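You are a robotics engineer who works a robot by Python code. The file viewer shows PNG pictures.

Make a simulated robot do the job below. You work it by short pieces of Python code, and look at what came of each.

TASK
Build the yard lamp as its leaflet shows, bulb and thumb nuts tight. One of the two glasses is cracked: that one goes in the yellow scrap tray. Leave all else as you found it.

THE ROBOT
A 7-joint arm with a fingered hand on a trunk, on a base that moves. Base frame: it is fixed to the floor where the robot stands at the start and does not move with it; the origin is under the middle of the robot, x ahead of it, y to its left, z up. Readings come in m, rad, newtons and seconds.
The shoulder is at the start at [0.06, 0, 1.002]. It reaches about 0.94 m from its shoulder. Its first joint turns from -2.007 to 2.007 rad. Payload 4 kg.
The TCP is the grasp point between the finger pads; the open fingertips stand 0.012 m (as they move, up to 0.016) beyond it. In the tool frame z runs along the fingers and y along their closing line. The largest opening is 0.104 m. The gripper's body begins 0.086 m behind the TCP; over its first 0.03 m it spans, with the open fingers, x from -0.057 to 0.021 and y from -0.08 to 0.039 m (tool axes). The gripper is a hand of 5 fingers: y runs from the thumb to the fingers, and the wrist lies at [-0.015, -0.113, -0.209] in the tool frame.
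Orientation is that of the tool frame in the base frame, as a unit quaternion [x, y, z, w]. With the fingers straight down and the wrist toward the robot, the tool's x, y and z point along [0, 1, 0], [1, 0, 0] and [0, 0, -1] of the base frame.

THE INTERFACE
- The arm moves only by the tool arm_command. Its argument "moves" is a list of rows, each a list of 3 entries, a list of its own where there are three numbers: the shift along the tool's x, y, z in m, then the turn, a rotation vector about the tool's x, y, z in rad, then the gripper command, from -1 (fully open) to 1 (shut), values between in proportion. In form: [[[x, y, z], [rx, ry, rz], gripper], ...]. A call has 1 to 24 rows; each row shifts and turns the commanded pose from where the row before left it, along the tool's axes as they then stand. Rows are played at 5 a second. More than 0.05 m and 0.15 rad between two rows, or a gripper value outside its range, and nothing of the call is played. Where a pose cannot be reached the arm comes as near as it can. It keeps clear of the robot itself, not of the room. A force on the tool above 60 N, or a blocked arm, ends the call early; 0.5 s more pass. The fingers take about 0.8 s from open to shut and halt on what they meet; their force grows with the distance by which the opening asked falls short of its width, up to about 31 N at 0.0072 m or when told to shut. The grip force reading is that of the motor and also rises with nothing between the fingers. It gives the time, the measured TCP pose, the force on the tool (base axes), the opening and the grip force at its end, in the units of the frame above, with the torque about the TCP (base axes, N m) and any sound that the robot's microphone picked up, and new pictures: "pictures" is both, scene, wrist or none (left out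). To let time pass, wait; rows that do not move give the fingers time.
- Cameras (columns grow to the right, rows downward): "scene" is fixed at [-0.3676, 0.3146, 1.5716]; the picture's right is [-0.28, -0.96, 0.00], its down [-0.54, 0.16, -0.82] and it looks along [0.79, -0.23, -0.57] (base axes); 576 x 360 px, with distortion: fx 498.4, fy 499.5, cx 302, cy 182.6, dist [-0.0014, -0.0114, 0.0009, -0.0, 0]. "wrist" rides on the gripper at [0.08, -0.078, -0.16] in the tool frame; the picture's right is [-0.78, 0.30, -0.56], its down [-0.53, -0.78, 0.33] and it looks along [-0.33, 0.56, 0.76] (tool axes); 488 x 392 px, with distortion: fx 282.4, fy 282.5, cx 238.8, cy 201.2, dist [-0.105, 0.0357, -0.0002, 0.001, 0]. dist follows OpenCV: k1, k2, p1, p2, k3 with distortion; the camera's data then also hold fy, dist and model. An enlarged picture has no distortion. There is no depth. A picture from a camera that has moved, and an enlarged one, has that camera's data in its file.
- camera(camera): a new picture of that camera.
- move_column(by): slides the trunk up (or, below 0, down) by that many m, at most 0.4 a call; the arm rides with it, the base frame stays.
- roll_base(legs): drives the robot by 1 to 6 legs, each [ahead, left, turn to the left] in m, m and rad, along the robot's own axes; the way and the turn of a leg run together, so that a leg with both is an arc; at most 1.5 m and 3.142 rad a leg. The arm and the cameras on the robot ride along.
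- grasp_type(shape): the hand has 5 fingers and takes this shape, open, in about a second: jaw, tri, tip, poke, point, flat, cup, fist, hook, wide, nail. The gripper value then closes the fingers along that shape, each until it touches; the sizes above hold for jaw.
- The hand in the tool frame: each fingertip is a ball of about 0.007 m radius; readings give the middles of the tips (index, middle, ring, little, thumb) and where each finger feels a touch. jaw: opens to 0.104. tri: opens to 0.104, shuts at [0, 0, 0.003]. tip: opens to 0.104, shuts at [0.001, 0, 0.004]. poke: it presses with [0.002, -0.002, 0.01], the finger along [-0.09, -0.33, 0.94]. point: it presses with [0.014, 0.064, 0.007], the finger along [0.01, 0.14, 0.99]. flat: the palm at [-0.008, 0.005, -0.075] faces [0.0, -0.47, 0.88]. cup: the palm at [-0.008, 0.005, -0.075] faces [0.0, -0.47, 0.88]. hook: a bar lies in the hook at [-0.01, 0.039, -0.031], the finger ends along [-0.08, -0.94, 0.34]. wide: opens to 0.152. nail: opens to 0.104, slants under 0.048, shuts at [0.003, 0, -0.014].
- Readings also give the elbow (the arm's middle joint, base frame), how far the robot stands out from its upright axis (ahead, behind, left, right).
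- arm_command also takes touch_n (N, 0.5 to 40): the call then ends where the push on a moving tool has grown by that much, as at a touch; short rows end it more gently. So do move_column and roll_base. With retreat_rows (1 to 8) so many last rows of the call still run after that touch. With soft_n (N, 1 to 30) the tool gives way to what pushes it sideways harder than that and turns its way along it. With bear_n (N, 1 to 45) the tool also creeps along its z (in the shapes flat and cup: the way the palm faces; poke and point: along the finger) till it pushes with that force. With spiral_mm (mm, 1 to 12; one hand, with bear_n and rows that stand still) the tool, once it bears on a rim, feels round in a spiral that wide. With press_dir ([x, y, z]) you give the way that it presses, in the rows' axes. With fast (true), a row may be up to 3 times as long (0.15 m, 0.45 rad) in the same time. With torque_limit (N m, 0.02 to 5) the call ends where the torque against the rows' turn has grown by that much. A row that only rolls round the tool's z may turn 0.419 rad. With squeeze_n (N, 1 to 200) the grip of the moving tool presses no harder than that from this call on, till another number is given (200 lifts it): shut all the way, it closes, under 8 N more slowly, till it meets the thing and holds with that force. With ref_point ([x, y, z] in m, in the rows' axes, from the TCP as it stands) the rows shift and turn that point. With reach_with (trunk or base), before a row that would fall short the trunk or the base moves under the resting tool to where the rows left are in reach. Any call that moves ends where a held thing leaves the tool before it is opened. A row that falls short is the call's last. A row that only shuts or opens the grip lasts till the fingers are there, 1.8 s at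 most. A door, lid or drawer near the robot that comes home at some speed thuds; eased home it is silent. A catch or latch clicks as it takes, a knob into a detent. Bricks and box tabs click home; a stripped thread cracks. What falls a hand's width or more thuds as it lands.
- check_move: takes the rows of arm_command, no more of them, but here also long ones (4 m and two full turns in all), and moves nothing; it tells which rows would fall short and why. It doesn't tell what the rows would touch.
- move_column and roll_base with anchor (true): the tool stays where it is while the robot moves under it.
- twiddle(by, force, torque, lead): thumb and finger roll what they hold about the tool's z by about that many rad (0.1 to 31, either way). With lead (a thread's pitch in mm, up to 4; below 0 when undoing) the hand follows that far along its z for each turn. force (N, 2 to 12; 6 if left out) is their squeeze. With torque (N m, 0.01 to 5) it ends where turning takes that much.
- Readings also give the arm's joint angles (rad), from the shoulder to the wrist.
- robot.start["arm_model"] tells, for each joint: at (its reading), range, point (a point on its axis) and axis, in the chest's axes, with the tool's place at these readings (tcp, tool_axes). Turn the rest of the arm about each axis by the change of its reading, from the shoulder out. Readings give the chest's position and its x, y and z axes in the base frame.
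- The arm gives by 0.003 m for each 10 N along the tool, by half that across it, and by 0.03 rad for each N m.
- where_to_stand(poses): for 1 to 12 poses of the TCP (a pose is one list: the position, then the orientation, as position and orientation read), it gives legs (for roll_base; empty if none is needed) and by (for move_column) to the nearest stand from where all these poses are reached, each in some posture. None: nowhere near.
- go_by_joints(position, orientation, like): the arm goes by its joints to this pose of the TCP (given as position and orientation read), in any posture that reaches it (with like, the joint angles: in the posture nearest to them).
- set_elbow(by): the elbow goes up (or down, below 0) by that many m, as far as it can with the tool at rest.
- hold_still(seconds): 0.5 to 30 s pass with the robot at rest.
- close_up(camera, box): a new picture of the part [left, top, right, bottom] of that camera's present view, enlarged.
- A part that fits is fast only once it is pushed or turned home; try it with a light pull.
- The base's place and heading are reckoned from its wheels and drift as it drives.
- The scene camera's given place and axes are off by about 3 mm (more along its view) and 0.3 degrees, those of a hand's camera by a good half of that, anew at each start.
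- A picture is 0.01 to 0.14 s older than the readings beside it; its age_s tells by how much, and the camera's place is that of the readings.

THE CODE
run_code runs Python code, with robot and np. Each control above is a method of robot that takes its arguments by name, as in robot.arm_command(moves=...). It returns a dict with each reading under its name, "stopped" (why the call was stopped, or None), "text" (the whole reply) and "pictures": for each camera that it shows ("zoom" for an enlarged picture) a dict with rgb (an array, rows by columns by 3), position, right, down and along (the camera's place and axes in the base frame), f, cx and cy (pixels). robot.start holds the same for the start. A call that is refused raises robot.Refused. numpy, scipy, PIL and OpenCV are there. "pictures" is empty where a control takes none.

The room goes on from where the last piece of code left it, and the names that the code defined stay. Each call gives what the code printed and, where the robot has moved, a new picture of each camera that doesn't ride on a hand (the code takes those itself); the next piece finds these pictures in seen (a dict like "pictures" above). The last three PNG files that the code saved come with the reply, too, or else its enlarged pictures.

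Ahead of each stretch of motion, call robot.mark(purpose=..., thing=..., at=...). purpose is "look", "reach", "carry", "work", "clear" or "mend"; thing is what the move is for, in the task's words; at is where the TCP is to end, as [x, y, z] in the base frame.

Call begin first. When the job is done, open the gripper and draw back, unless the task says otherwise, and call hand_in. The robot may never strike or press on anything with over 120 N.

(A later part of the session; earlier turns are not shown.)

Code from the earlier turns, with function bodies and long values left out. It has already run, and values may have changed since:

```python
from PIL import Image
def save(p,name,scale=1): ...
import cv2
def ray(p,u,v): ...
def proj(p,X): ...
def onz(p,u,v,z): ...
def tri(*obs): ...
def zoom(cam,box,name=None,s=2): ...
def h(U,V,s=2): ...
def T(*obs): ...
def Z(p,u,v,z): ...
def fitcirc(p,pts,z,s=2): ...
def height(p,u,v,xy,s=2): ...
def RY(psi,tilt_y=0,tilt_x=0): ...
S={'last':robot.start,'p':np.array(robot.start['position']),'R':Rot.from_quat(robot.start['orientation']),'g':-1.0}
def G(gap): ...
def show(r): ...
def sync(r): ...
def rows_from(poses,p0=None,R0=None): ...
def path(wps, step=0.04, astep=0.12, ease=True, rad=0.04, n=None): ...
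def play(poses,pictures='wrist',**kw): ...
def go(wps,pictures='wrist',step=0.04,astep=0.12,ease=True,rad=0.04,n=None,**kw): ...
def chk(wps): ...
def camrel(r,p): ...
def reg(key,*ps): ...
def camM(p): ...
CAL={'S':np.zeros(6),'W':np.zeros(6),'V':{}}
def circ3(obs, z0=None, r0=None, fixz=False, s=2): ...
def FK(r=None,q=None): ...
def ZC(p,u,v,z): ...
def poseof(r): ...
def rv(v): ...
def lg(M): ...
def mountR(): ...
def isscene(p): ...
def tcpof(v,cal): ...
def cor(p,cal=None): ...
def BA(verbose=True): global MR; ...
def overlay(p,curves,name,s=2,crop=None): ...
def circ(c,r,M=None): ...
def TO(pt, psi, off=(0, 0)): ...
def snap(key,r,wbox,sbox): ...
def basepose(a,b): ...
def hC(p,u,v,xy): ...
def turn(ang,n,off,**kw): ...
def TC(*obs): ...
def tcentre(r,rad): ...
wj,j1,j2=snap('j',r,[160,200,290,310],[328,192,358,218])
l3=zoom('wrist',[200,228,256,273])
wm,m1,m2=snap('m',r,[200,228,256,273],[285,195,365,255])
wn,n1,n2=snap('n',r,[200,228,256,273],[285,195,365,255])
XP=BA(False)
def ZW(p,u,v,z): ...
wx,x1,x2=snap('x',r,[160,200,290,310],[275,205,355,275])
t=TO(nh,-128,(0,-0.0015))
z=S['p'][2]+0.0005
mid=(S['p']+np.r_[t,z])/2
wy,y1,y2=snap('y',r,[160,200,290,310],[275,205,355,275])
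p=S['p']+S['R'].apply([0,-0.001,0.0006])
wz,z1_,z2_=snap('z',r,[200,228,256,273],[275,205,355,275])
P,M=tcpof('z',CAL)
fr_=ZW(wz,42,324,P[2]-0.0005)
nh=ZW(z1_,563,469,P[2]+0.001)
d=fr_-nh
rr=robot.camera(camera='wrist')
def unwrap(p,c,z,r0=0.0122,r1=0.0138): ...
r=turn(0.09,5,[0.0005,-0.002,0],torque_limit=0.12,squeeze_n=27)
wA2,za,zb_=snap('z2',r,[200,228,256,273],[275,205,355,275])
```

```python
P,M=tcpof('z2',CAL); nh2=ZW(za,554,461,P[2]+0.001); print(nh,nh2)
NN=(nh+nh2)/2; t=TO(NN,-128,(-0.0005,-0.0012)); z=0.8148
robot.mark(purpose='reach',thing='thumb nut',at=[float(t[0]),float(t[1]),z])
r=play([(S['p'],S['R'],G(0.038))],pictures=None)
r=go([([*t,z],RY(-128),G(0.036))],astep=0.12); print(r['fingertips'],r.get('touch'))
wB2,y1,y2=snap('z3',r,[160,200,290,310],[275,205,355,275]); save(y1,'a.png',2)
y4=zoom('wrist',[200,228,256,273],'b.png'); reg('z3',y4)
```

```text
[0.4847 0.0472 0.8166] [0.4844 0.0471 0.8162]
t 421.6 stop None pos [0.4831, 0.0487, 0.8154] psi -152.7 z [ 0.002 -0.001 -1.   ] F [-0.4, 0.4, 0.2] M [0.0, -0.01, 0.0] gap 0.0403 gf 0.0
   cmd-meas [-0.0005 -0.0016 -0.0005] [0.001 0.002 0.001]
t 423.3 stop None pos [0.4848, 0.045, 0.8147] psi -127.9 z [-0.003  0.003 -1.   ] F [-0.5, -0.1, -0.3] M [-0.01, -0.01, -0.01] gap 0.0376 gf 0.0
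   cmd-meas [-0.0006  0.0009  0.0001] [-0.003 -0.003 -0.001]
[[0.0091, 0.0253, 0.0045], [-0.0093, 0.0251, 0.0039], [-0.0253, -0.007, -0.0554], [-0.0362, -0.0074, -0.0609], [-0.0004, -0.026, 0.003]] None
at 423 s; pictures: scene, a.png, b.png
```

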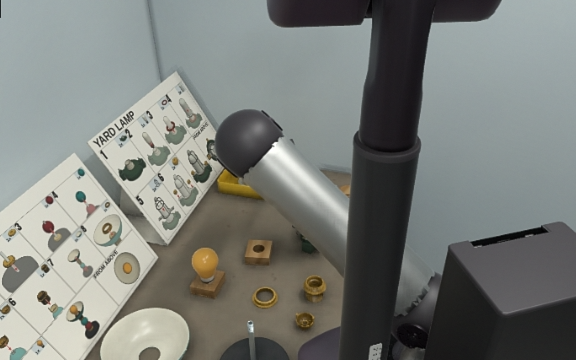

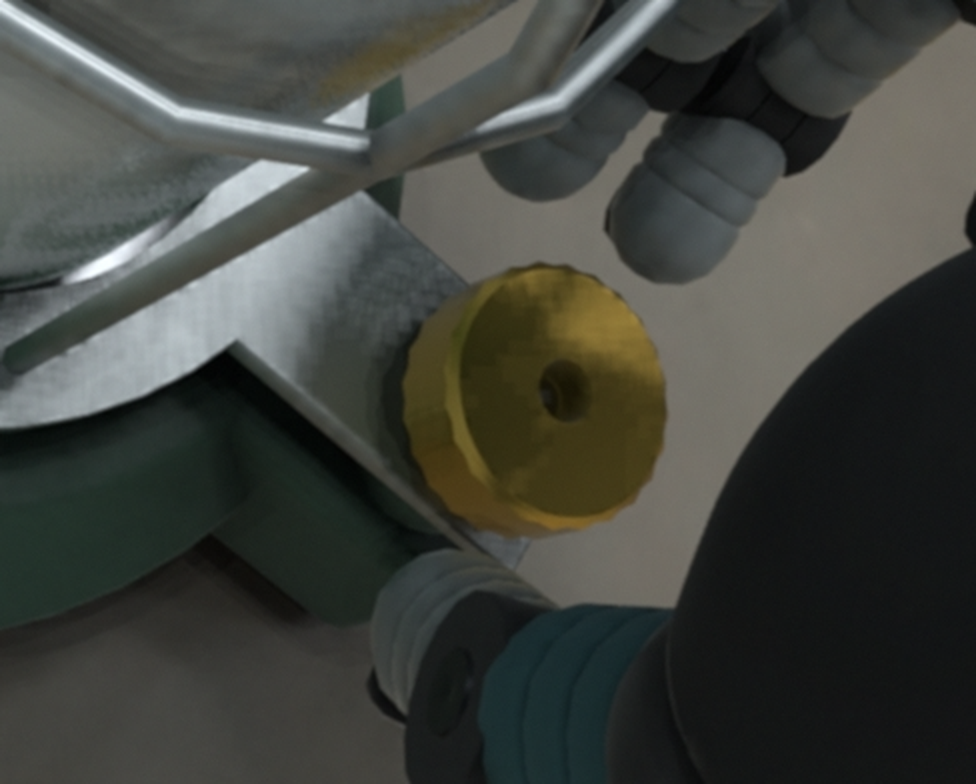

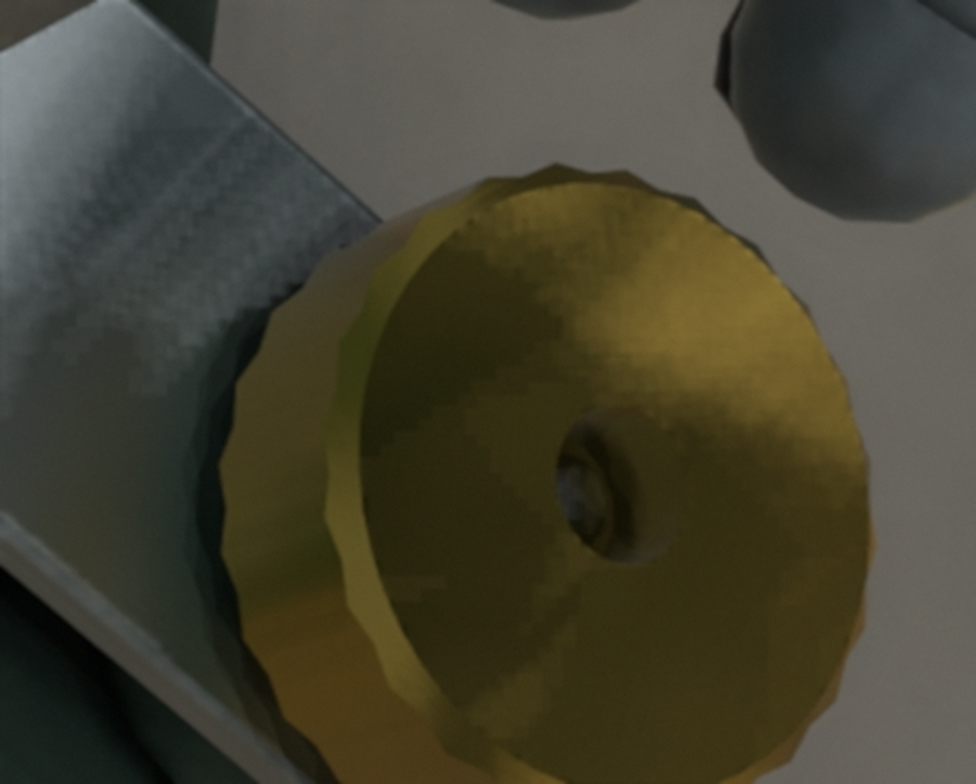

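```python
robot.mark(purpose='work',thing='thumb nut',at=[0.4845,0.046,0.815])
r=play([(S['p'],S['R'],1.0)],squeeze_n=22,pictures=None); print(r['fingertips'],r.get('touch'))
ims=[zoom('wrist',[200,228,256,273])['rgb']]
if np.linalg.norm(r['wrist_force'][:2])<4 and r['finger_gap']>0.012:
    for k in range(2):
        r=turn(0.16,8,[-0.0005,-0.0015,0],torque_limit=0.26 if k==0 else max(0.05,0.28-r['moment'][2]),pictures=None); print(r['fingertips'],r.get('touch'))
        ims.append(zoom('wrist',[200,228,256,273])['rgb'])
        if r['stopped'] or np.linalg.norm(r['wrist_force'][:2])>4.5: break
for im,n in zip(ims,'abc'): save({'rgb':np.clip(im.astype(float)*1.6,0,255)},n+'.png',2)
```

```text
t 424.8 stop None pos [0.4851, 0.0446, 0.8146] psi -128.0 z [-0.003  0.003 -1.   ] F [1.4, -1.3, 0.7] M [-0.05, 0.02, -0.01] gap 0.0205 gf 15.1
   cmd-meas [-0.0009  0.0013  0.0002] [-0.003 -0.003  0.001]
[[0.0093, 0.0139, 0.0039], [-0.0092, 0.0153, 0.0041], [-0.0249, -0.0071, -0.0568], [-0.0365, -0.0082, -0.0632], [-0.0002, -0.0189, 0.0016]] [[0.0054, 0.0102, 0.004], [-0.0072, 0.0096, 0.0035], None, None, [-0.0002, -0.0144, 0.0028]]
t 427.0 stop None pos [0.4842, 0.0442, 0.8153] psi -137.3 z [-0.     0.004 -1.   ] F [1.9, -1.5, 0.2] M [-0.03, 0.0, 0.08] gap 0.016 gf 21.3
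   cmd-meas [-0.0002  0.0018 -0.0005] [-0.004 -0.     0.002]
[[0.0089, 0.013, 0.0044], [-0.0093, 0.0143, 0.0033], [-0.0249, -0.0048, -0.0648], [-0.037, -0.0051, -0.07], [-0.0018, -0.0188, 0.0036]] [[0.0076, 0.0088, 0.0033], [-0.0069, 0.0106, 0.0037], None, None, [-0.0012, -0.0144, 0.0031]]
t 429.6 stop None pos [0.4854, 0.0446, 0.8147] psi -145.8 z [ 0.002  0.004 -1.   ] F [-0.5, 1.5, 0.2] M [0.01, 0.04, 0.15] gap 0.0161 gf 22.0
   cmd-meas [-0.0016  0.0015  0.0001] [-0.004  0.002 -0.009]
[[0.0102, 0.0132, 0.0027], [-0.0093, 0.0143, 0.0033], [-0.0251, -0.0043, -0.067], [-0.037, -0.0051, -0.07], [-0.0012, -0.0175, 0.0022]] [[0.0086, 0.0091, 0.0037], [-0.0073, 0.0108, 0.0038], None, None, [-0.0013, -0.0137, 0.0024]]
at 430 s; pictures: scene, a.png, b.png, c.png
```

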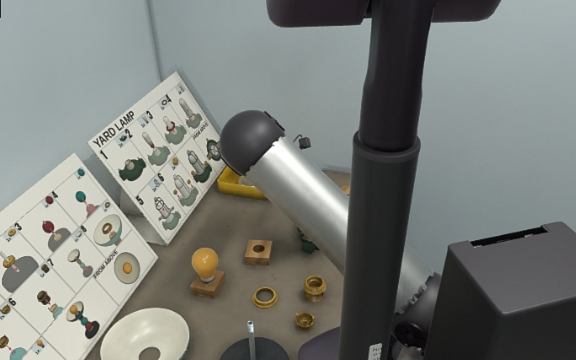

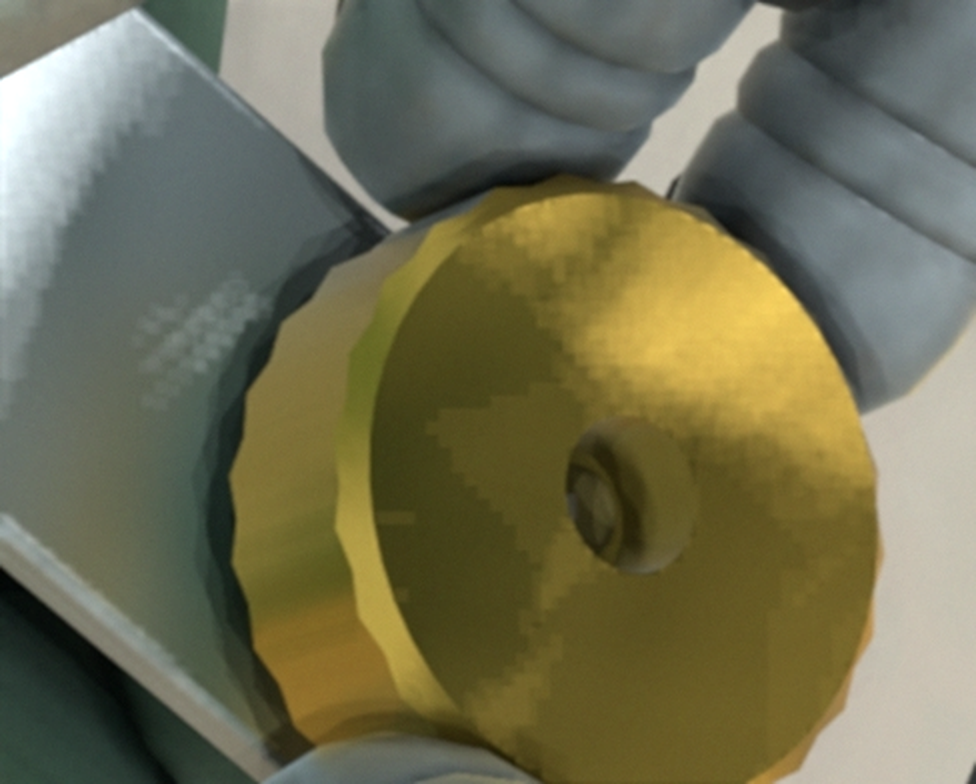

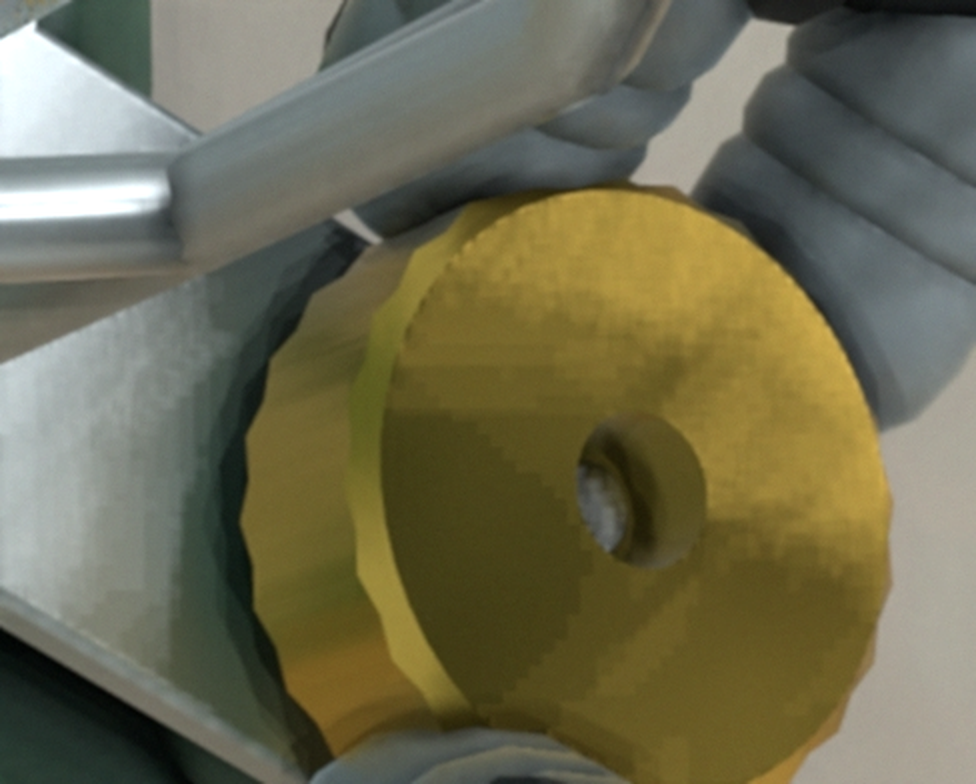

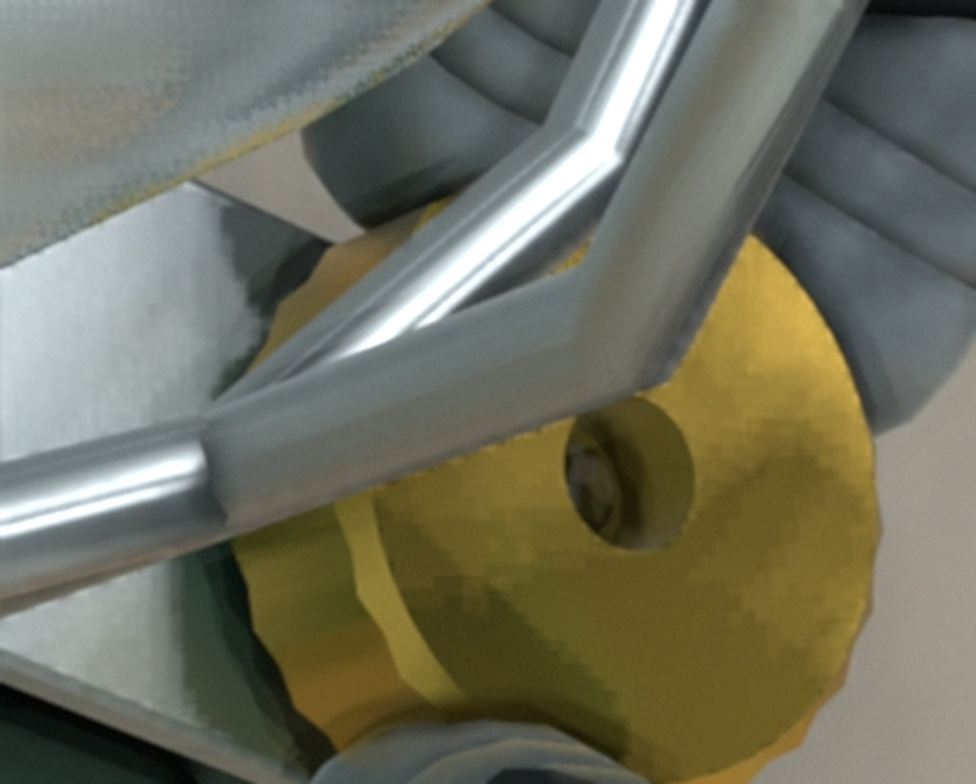

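```python
r=play([(S['p'],S['R'],1.0)],squeeze_n=29,pictures=None); print(r['fingertips'],r.get('touch'))
ims=[zoom('wrist',[200,228,262,278])['rgb']]
if np.linalg.norm(r['wrist_force'][:2])<4.5:
    r=turn(0.135,3,[-0.0003,-0.0015,0],torque_limit=0.16,pictures=None); print(r['fingertips'],r.get('touch'))
    ims.append(zoom('wrist',[200,228,262,278])['rgb'])
for im,n in zip(ims,'abc'): save({'rgb':np.clip(im.astype(float)*1.6,0,255)},n+'.png',2)
```

```text
t 430.3 stop None pos [0.4841, 0.0424, 0.8141] psi -145.9 z [ 0. -0. -1.] F [-2.1, -1.7, -0.4] M [0.02, 0.03, 0.18] gap 0.0156 gf 29.1
   cmd-meas [-0.0003  0.0037  0.0007] [ 0.     0.    -0.007]
[[0.0064, 0.0129, 0.0032], [-0.0054, 0.0156, 0.0043], [-0.0251, -0.0043, -0.067], [-0.037, -0.0051, -0.07], [0.0028, -0.0177, 0.0027]] [[0.0049, 0.0107, 0.003], [-0.0041, 0.0107, 0.005], None, None, [0.0024, -0.0139, 0.0037]]
t 431.5 stop None pos [0.4825, 0.0456, 0.8151] psi -153.9 z [ 0. -0. -1.] F [-2.1, 0.8, -0.3] M [-0.04, -0.05, 0.07] gap 0.0156 gf 29.2
   cmd-meas [ 0.0011  0.0007 -0.0003] [ 0.     0.    -0.003]
[[0.0081, 0.0142, 0.0036], [-0.0053, 0.014, 0.0034], [-0.0251, -0.0043, -0.067], [-0.037, -0.0051, -0.07], [0.0038, -0.0182, 0.0024]] [[0.0065, 0.0104, 0.0043], [-0.0045, 0.0104, 0.0027], None, None, [0.0034, -0.0146, 0.0033]]
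at 432 s; pictures: scene, a.png, b.png
```

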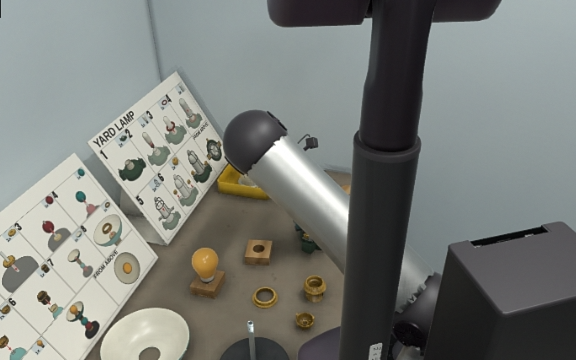

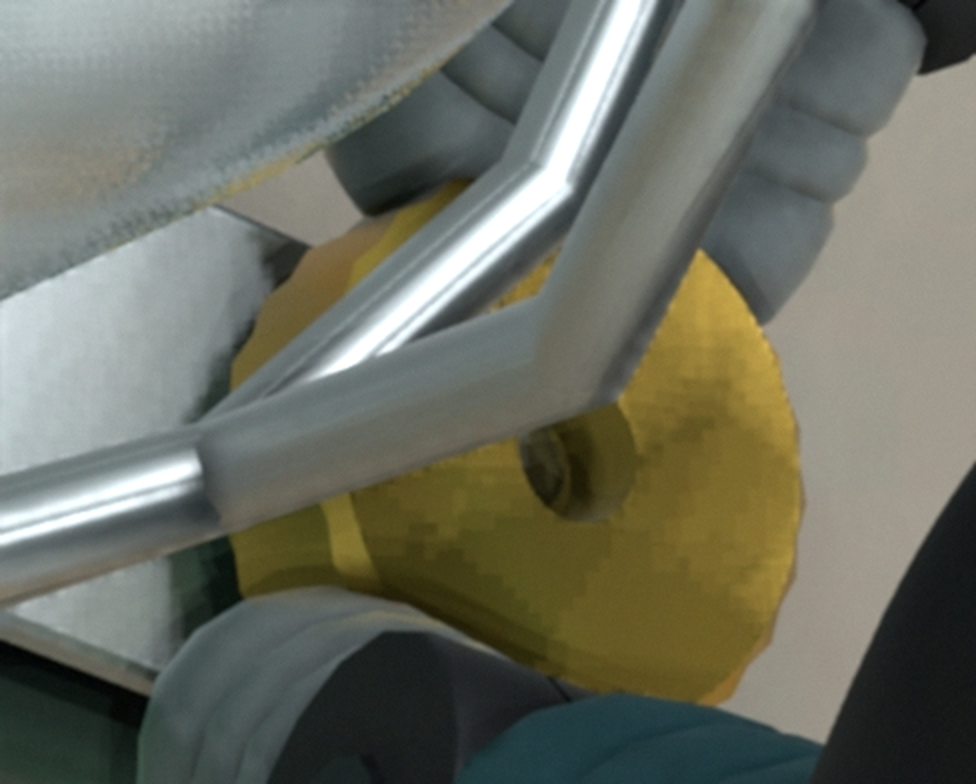

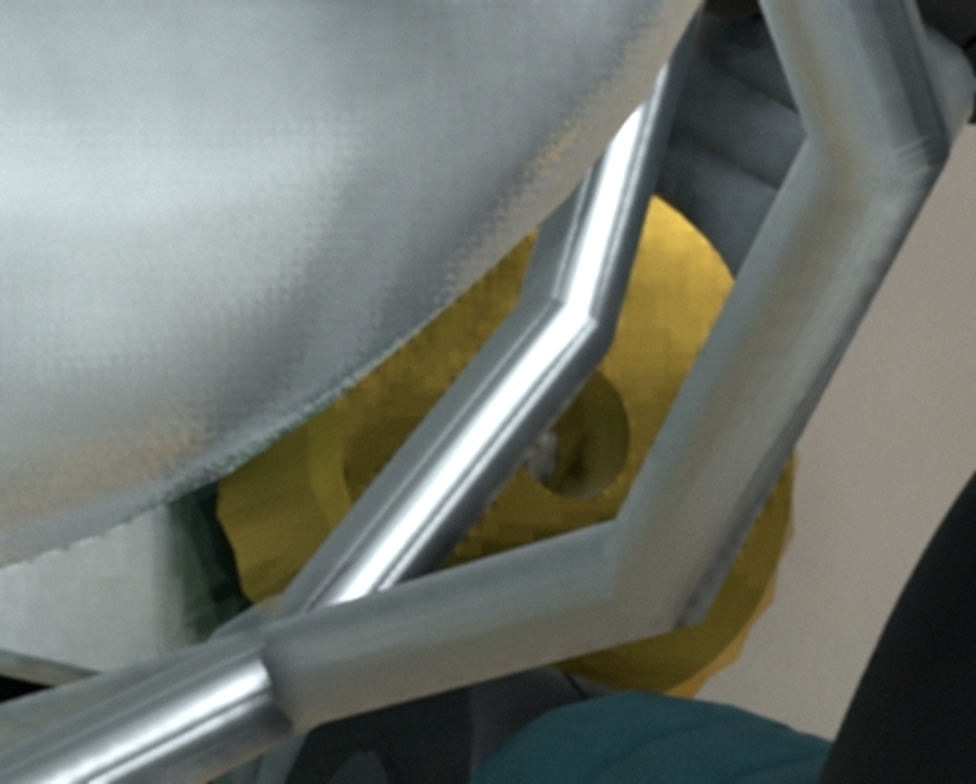

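```python
def phase(p,hole,vs,key=None):
    P,M=tcpof(p['view'],CAL); z=P[2]+0.0005
    c=ZW(p,*hole,z); out=[]
    for v in vs:
        d=ZW(p,*v,z-0.001)-c; out.append((round(np.degrees(np.arctan2(d[1],d[0]))%15,1),round(np.linalg.norm(d[:2])*1000,1)))
    return out
print('far j',phase(j1,(554,392),[(432,412),(441,455),(462,492)]))
print('far l',phase(l3,(620,445),[(316,428),(326,512),(360,605)]))
print('far m',phase(m1,(633,478),[(340,538),(368,627)]))
print('far n',phase(n1,(637,487),[(340,395),(358,320),(385,657)]))
print('near z',phase(z1_,(563,469),[(282,583),(322,665)]))
print('near z3',phase(y4,(621,484),[(325,515),(348,603),(392,690)]))
for im,n in zip([j1,m1,n1],'abc'): save({'rgb':np.clip(im['rgb'].astype(float)*1.9,0,255)},n+'.png',2)
```

```text
far j [(np.float64(14.3), np.float64(13.3)), (np.float64(1.2), np.float64(13.8)), (np.float64(2.5), np.float64(14.1))]
far l [(np.float64(12.3), np.float64(13.4)), (np.float64(11.2), np.float64(13.4)), (np.float64(12.2), np.float64(13.4))]
far m [(np.float64(10.8), np.float64(13.3)), (np.float64(10.9), np.float64(13.4))]
far n [(np.float64(10.9), np.float64(13.3)), (np.float64(12.3), np.float64(13.5)), (np.float64(10.4), np.float64(13.3))]
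near z [(np.float64(4.6), np.float64(13.2)), (np.float64(4.5), np.float64(13.2))]
near z3 [(np.float64(9.5), np.float64(13.2)), (np.float64(9.4), np.float64(13.1)), (np.float64(10.5), np.float64(13.2))]
at 432 s; pictures: a.png, b.png, c.png
```

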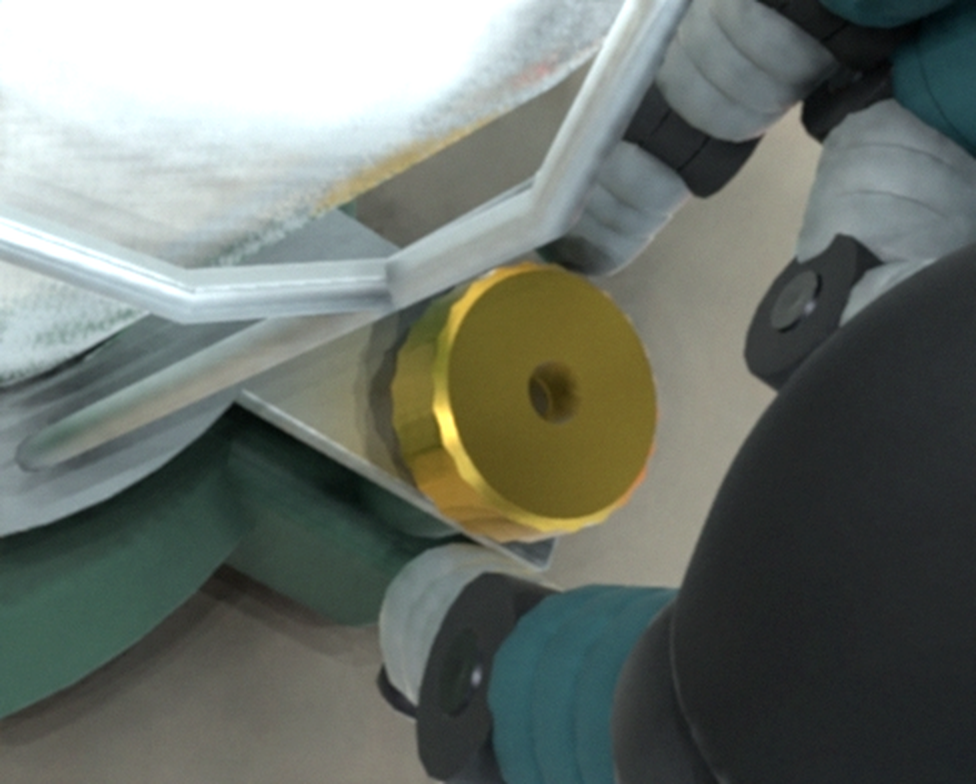

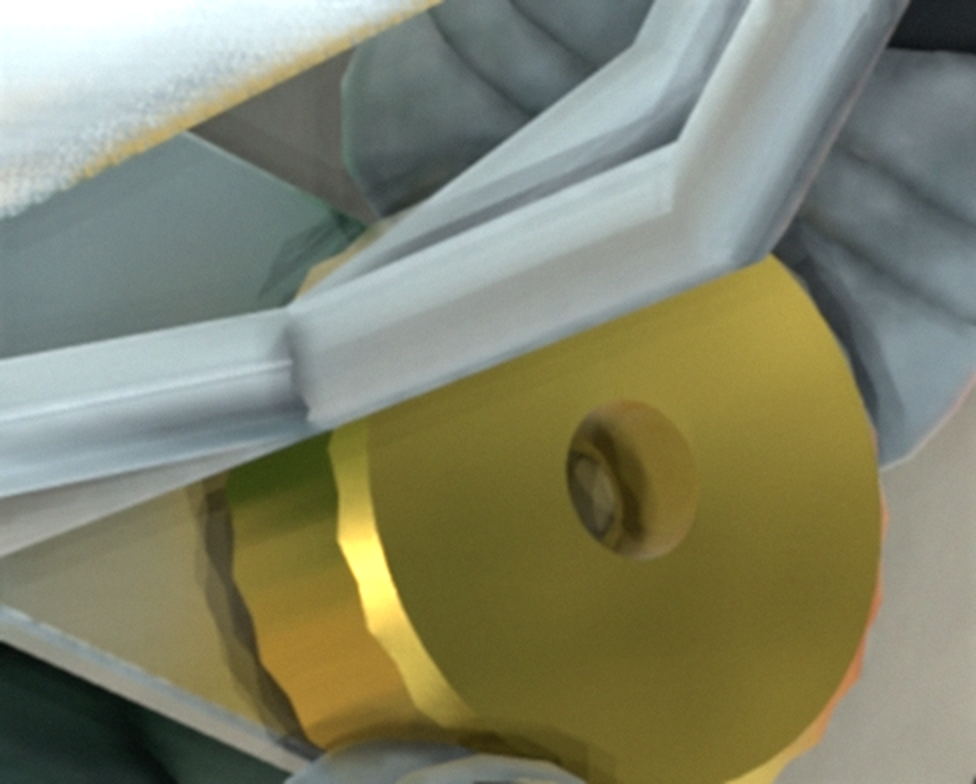

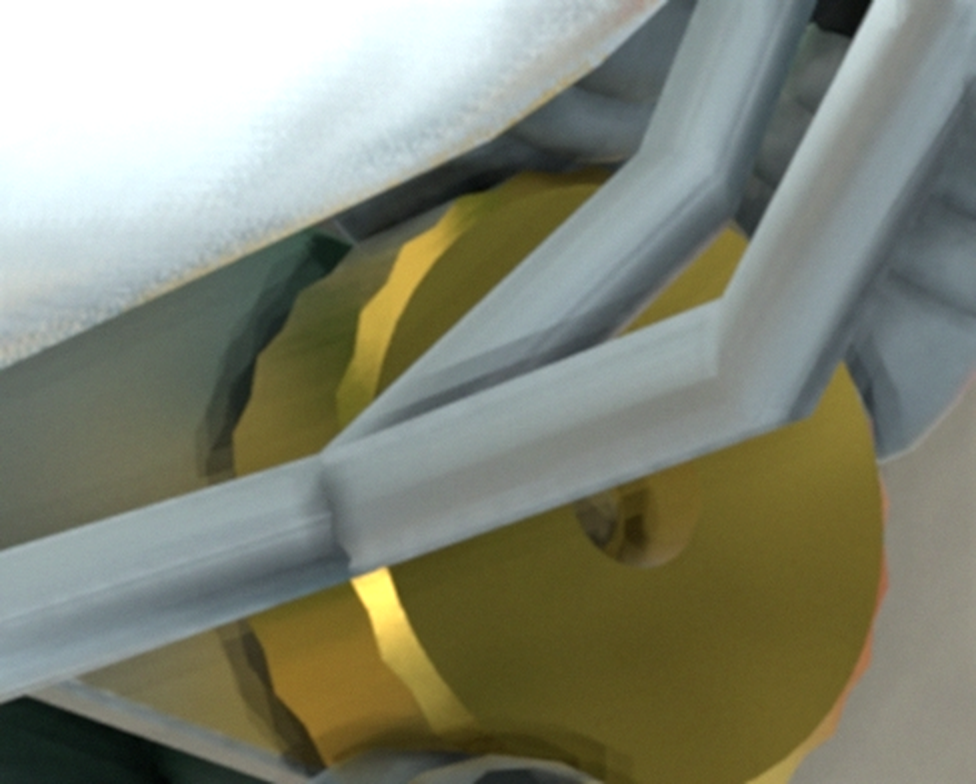

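```python
p=S['p'].copy()
robot.mark(purpose='clear',thing='thumb nut',at=[0.47,0.065,0.96])
r=play([(S['p'],S['R'],G(0.042))],pictures=None)
r=go([([p[0]-0.001,p[1]+0.001,0.832],RY(-128),G(0.045))],astep=0.12)
wC2,y1,y2=snap('z4',r,[150,200,290,315],[275,205,355,275]); save(y1,'a.png',2)
y5=zoom('wrist',[186,230,242,275]); reg('z4',y5); save({'rgb':np.clip(y5['rgb'].astype(float)*1.5,0,255)},'b.png',2); save(wC2,'c.png',2)
```

```text
t 433.2 stop None pos [0.4831, 0.0447, 0.8135] psi -154.2 z [ 0.001  0.002 -1.   ] F [0.1, 0.6, 0.3] M [-0.01, -0.02, -0.03] gap 0.0433 gf 0.0
   cmd-meas [0.0005 0.0016 0.0013] [-0.002  0.001  0.002]
t 434.8 stop None pos [0.483, 0.0438, 0.8328] psi -127.9 z [-0.004  0.001 -1.   ] F [-0.4, 0.1, -0.7] M [-0.01, -0.02, 0.01] gap 0.0442 gf 0.0
   cmd-meas [-0.0004  0.0035 -0.0008] [-0.001 -0.004 -0.001]
at 435 s; pictures: scene, a.png, b.png, c.png
```

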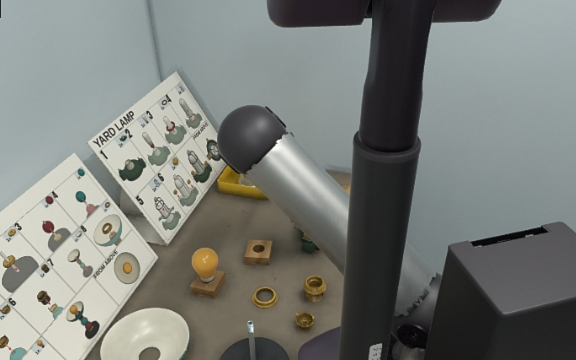

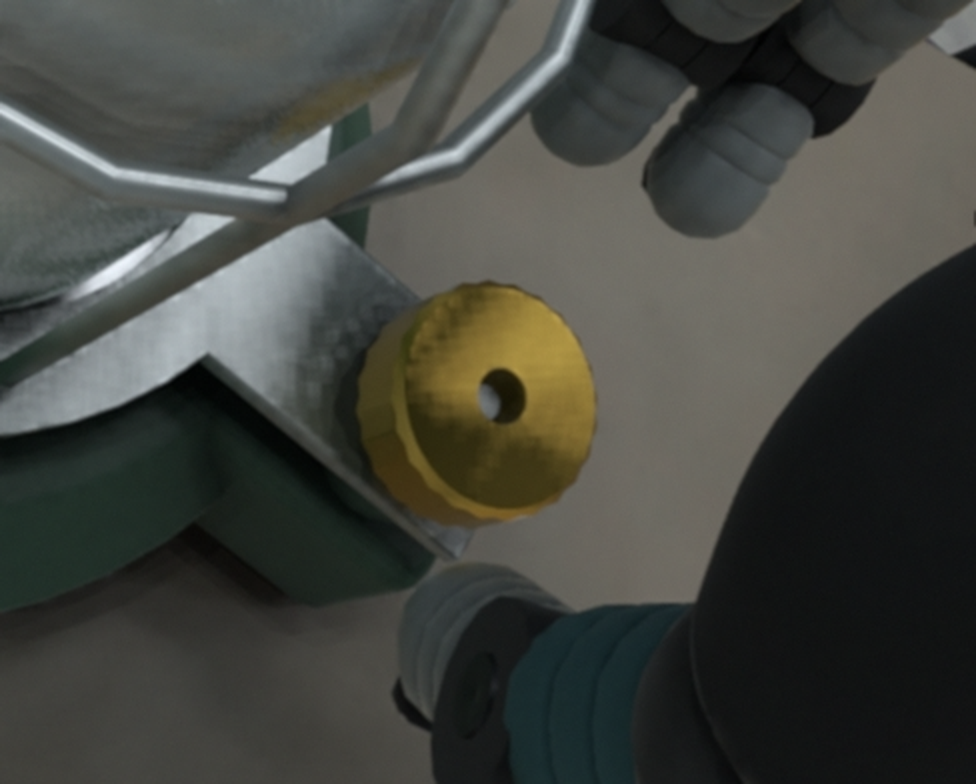

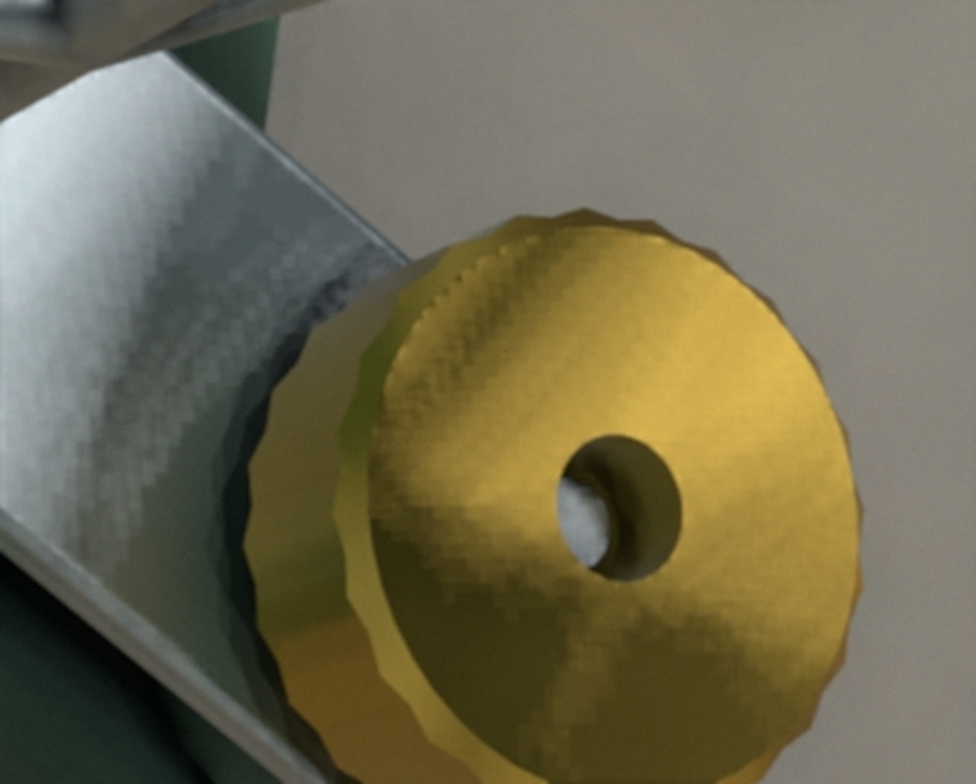

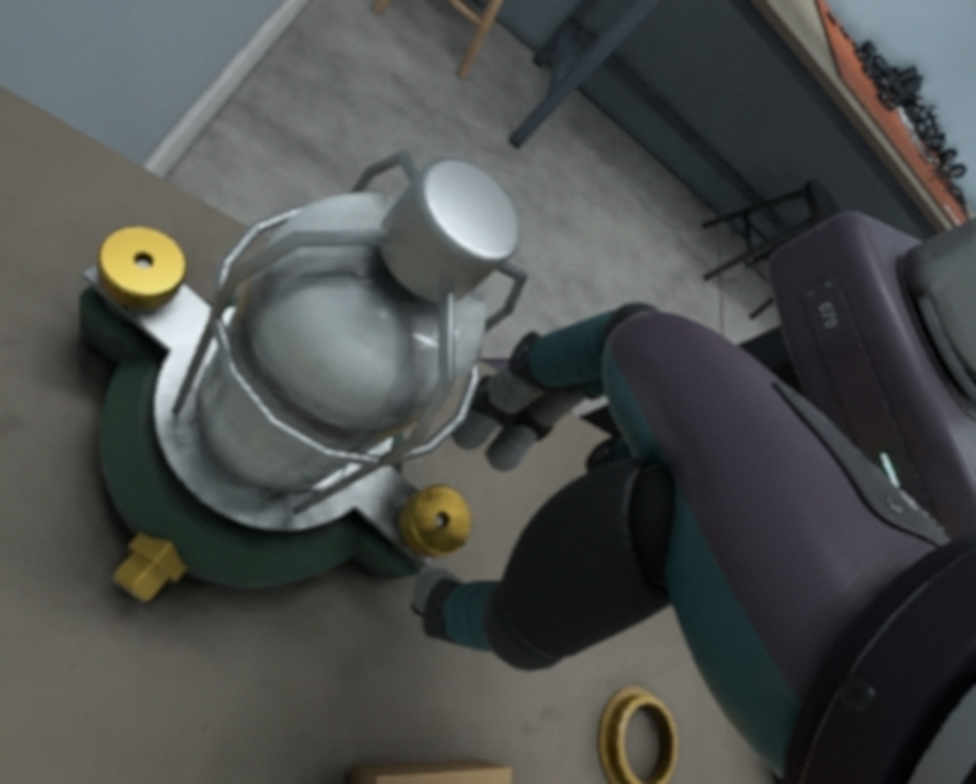

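```python
def phase2(p,hole,vs,z):
    c=ZW(p,*hole,z); out=[]
    for v in vs:
        d=ZW(p,*v,z-0.001)-c; out.append((round(float(np.degrees(np.arctan2(d[1],d[0]))%15),1),round(float(np.linalg.norm(d[:2])*1000),1)))
    return out
print('now',phase2(y5,(620,507),[(333,513),(347,597),(381,678),(585,208),(653,220),(518,216)],0.8155))
print('before',phase2(y4,(621,484),[(325,515),(348,603),(392,690),(556,163),(628,171),(487,179)],0.8155))
nh=ZW(y5,620,507,.8155); fr_=ZW(wC2,143,259,.8145); d=fr_-nh; print(np.degrees(np.arctan2(d[1],d[0])),(nh+fr_)/2)
f5=zoom('wrist',[35,100,105,170],'a.png')
```

```text
now [(4.9, 13.2), (5.0, 13.2), (5.4, 13.2), (4.7, 13.1), (4.6, 13.2), (4.7, 13.1)]
before [(9.5, 13.2), (9.4, 13.2), (10.5, 13.2), (9.3, 13.3), (9.0, 13.3), (9.5, 13.2)]
-48.26585834658253 [ 0.5281 -0.0052  0.815 ]
at 435 s; pictures: a.png
```

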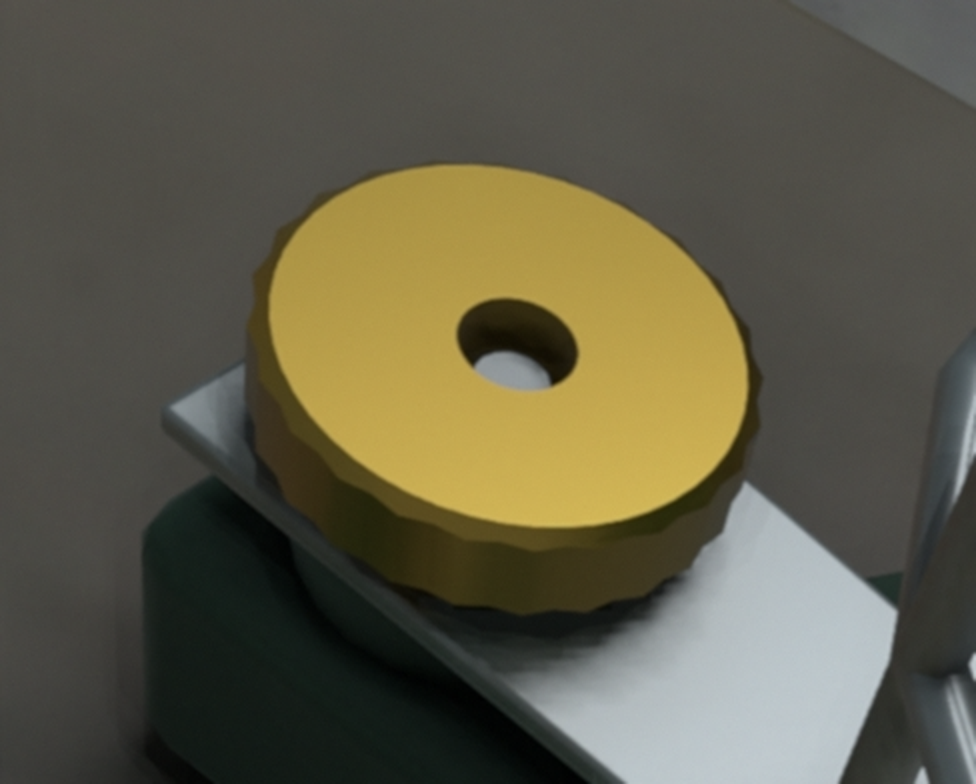

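```python
p=S['p'].copy()
robot.mark(purpose='clear',thing='yard lamp',at=[0.46,-0.2,0.98])
wps=[([p[0]-0.012,p[1]+0.012,0.975],RY(-125),G(0.06)),([0.46,-0.2,0.98],RY(-5),-1)]
a=path(wps,step=0.035,astep=0.135,rad=0.025); print(len(a))
r=play(a); save(r['pictures']['wrist'],'c.png',2)
F_1=zoom('scene',[280,175,376,260],'a.png'); F_2=zoom('scene',[150,130,380,345],'b.png')
```

```text
22
t 440.4 stop None pos [0.4597, -0.201, 0.9784] psi -5.1 z [ 0.004  0.001 -1.   ] F [0.6, -0.4, 0.6] M [-0.01, 0.0, 0.0] gap 0.0982 gf 0.0
   cmd-meas [0.0003 0.001  0.0016] [-0.001  0.004  0.002]
at 440 s; pictures: scene, c.png, a.png, b.png
```

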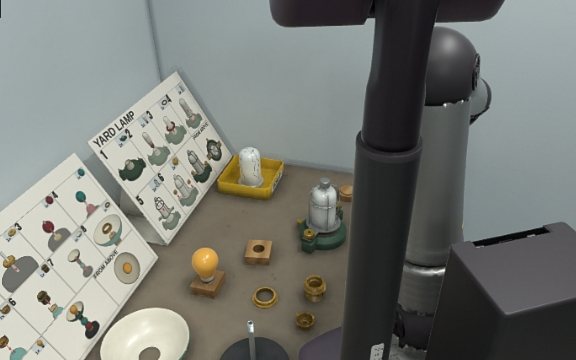

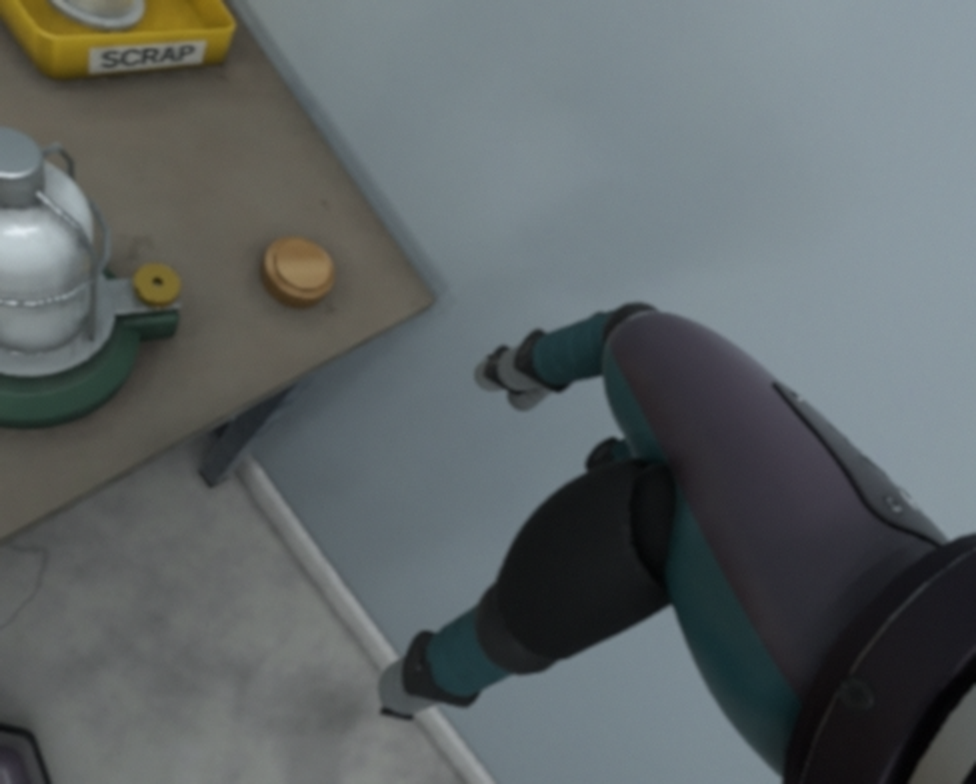

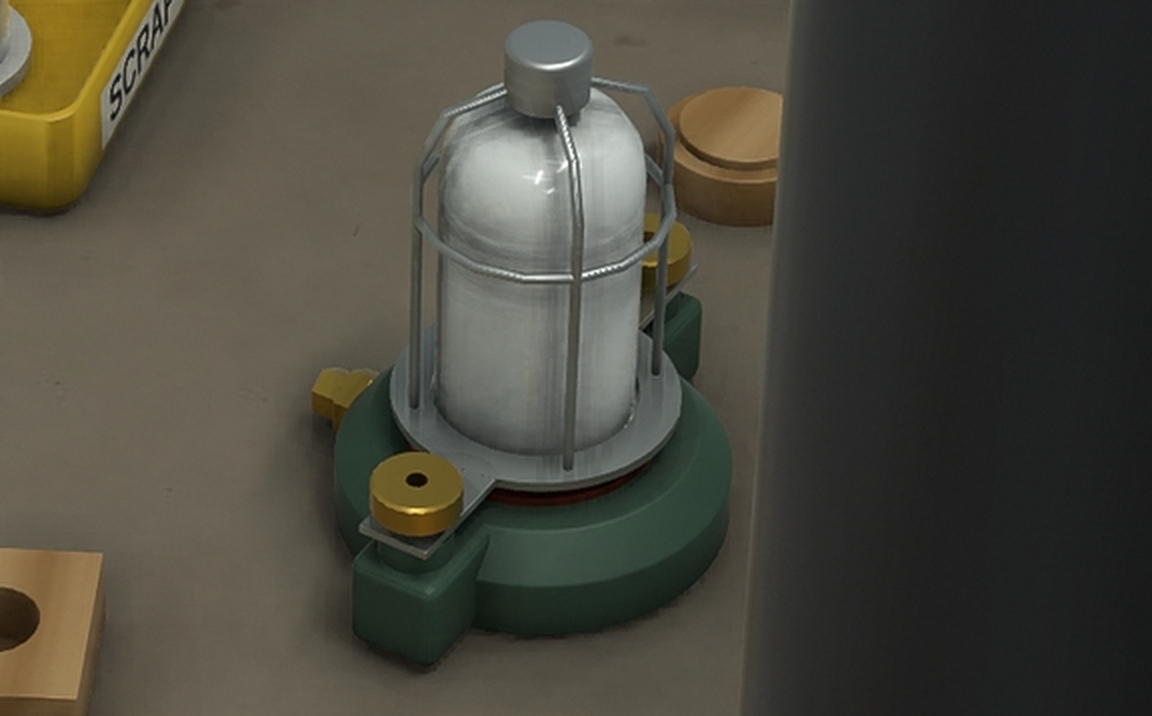

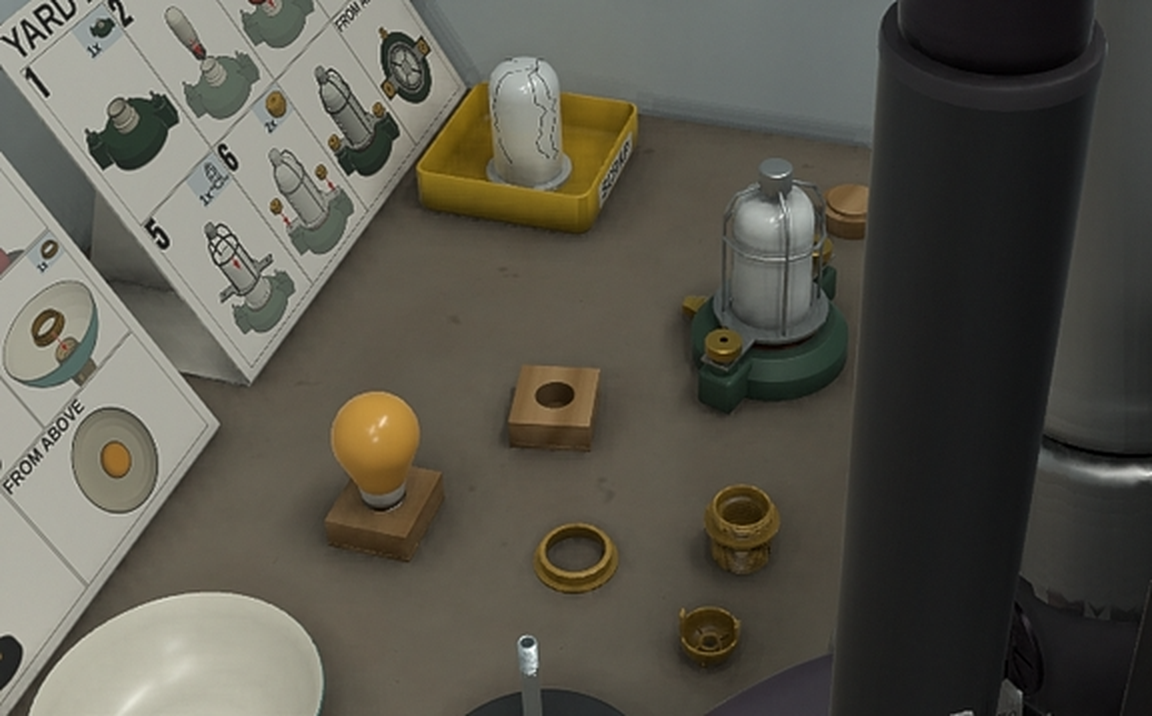

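```python
reg('S',F_1)
a=ZC(F_1,358,527,.803); b=ZC(F_1,428,555,.803); j=ZC(F_1,495,482,.803); u=(j-b)/np.linalg.norm(j-b); st=(a+b)/2+0.012*u
print('stud xy',st,'nut top',hC(F_1,417,480,st[:2]),'yaw',np.degrees(np.arctan2(u[1],u[0])),'centre',st+0.0667*u)
print('loose nut height',XP['nut1'][2]-XP['obb'][2])
now=robot.camera(camera='scene')['pictures']['scene']['rgb'].astype(int); st0=robot.start['pictures']['scene']['rgb'].astype(int)
d=np.abs(now-st0).sum(2); Image.fromarray(np.clip(d*2,0,255).astype(np.uint8)).resize((1152,720)).save('a.png')
zoom('scene',[293,222,325,250],'b.png')
```

```text
stud xy [0.4865 0.0453 0.803 ] nut top (np.float64(0.8162), 0.0003) yaw -48.15743535314571 centre [ 0.5309 -0.0044  0.803 ]
loose nut height 0.013155932505231949
at 440 s; pictures: a.png, b.png
```

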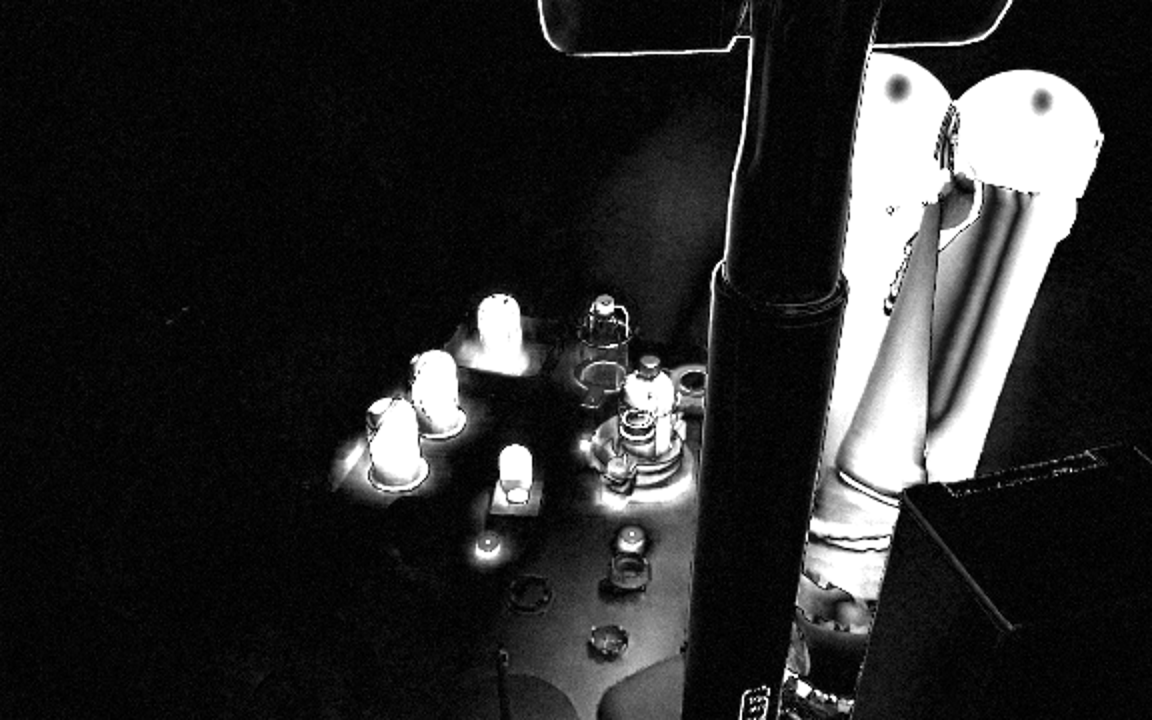

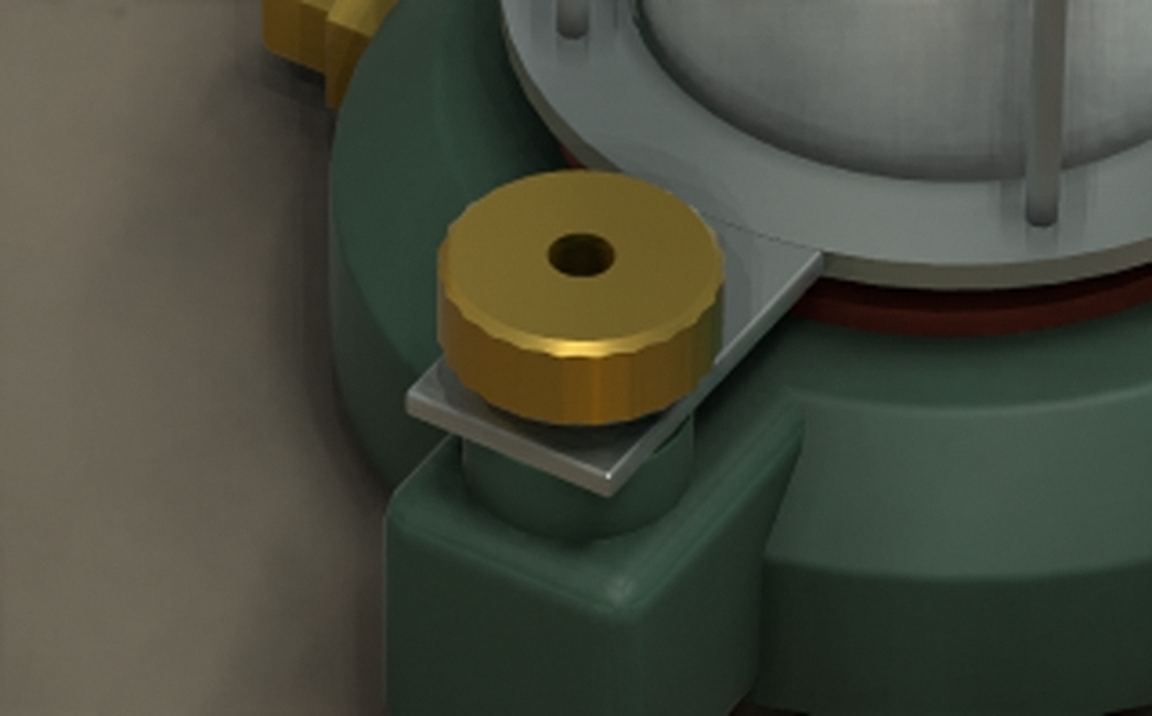

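Request:
hand_in()

```text
Handed in.
```

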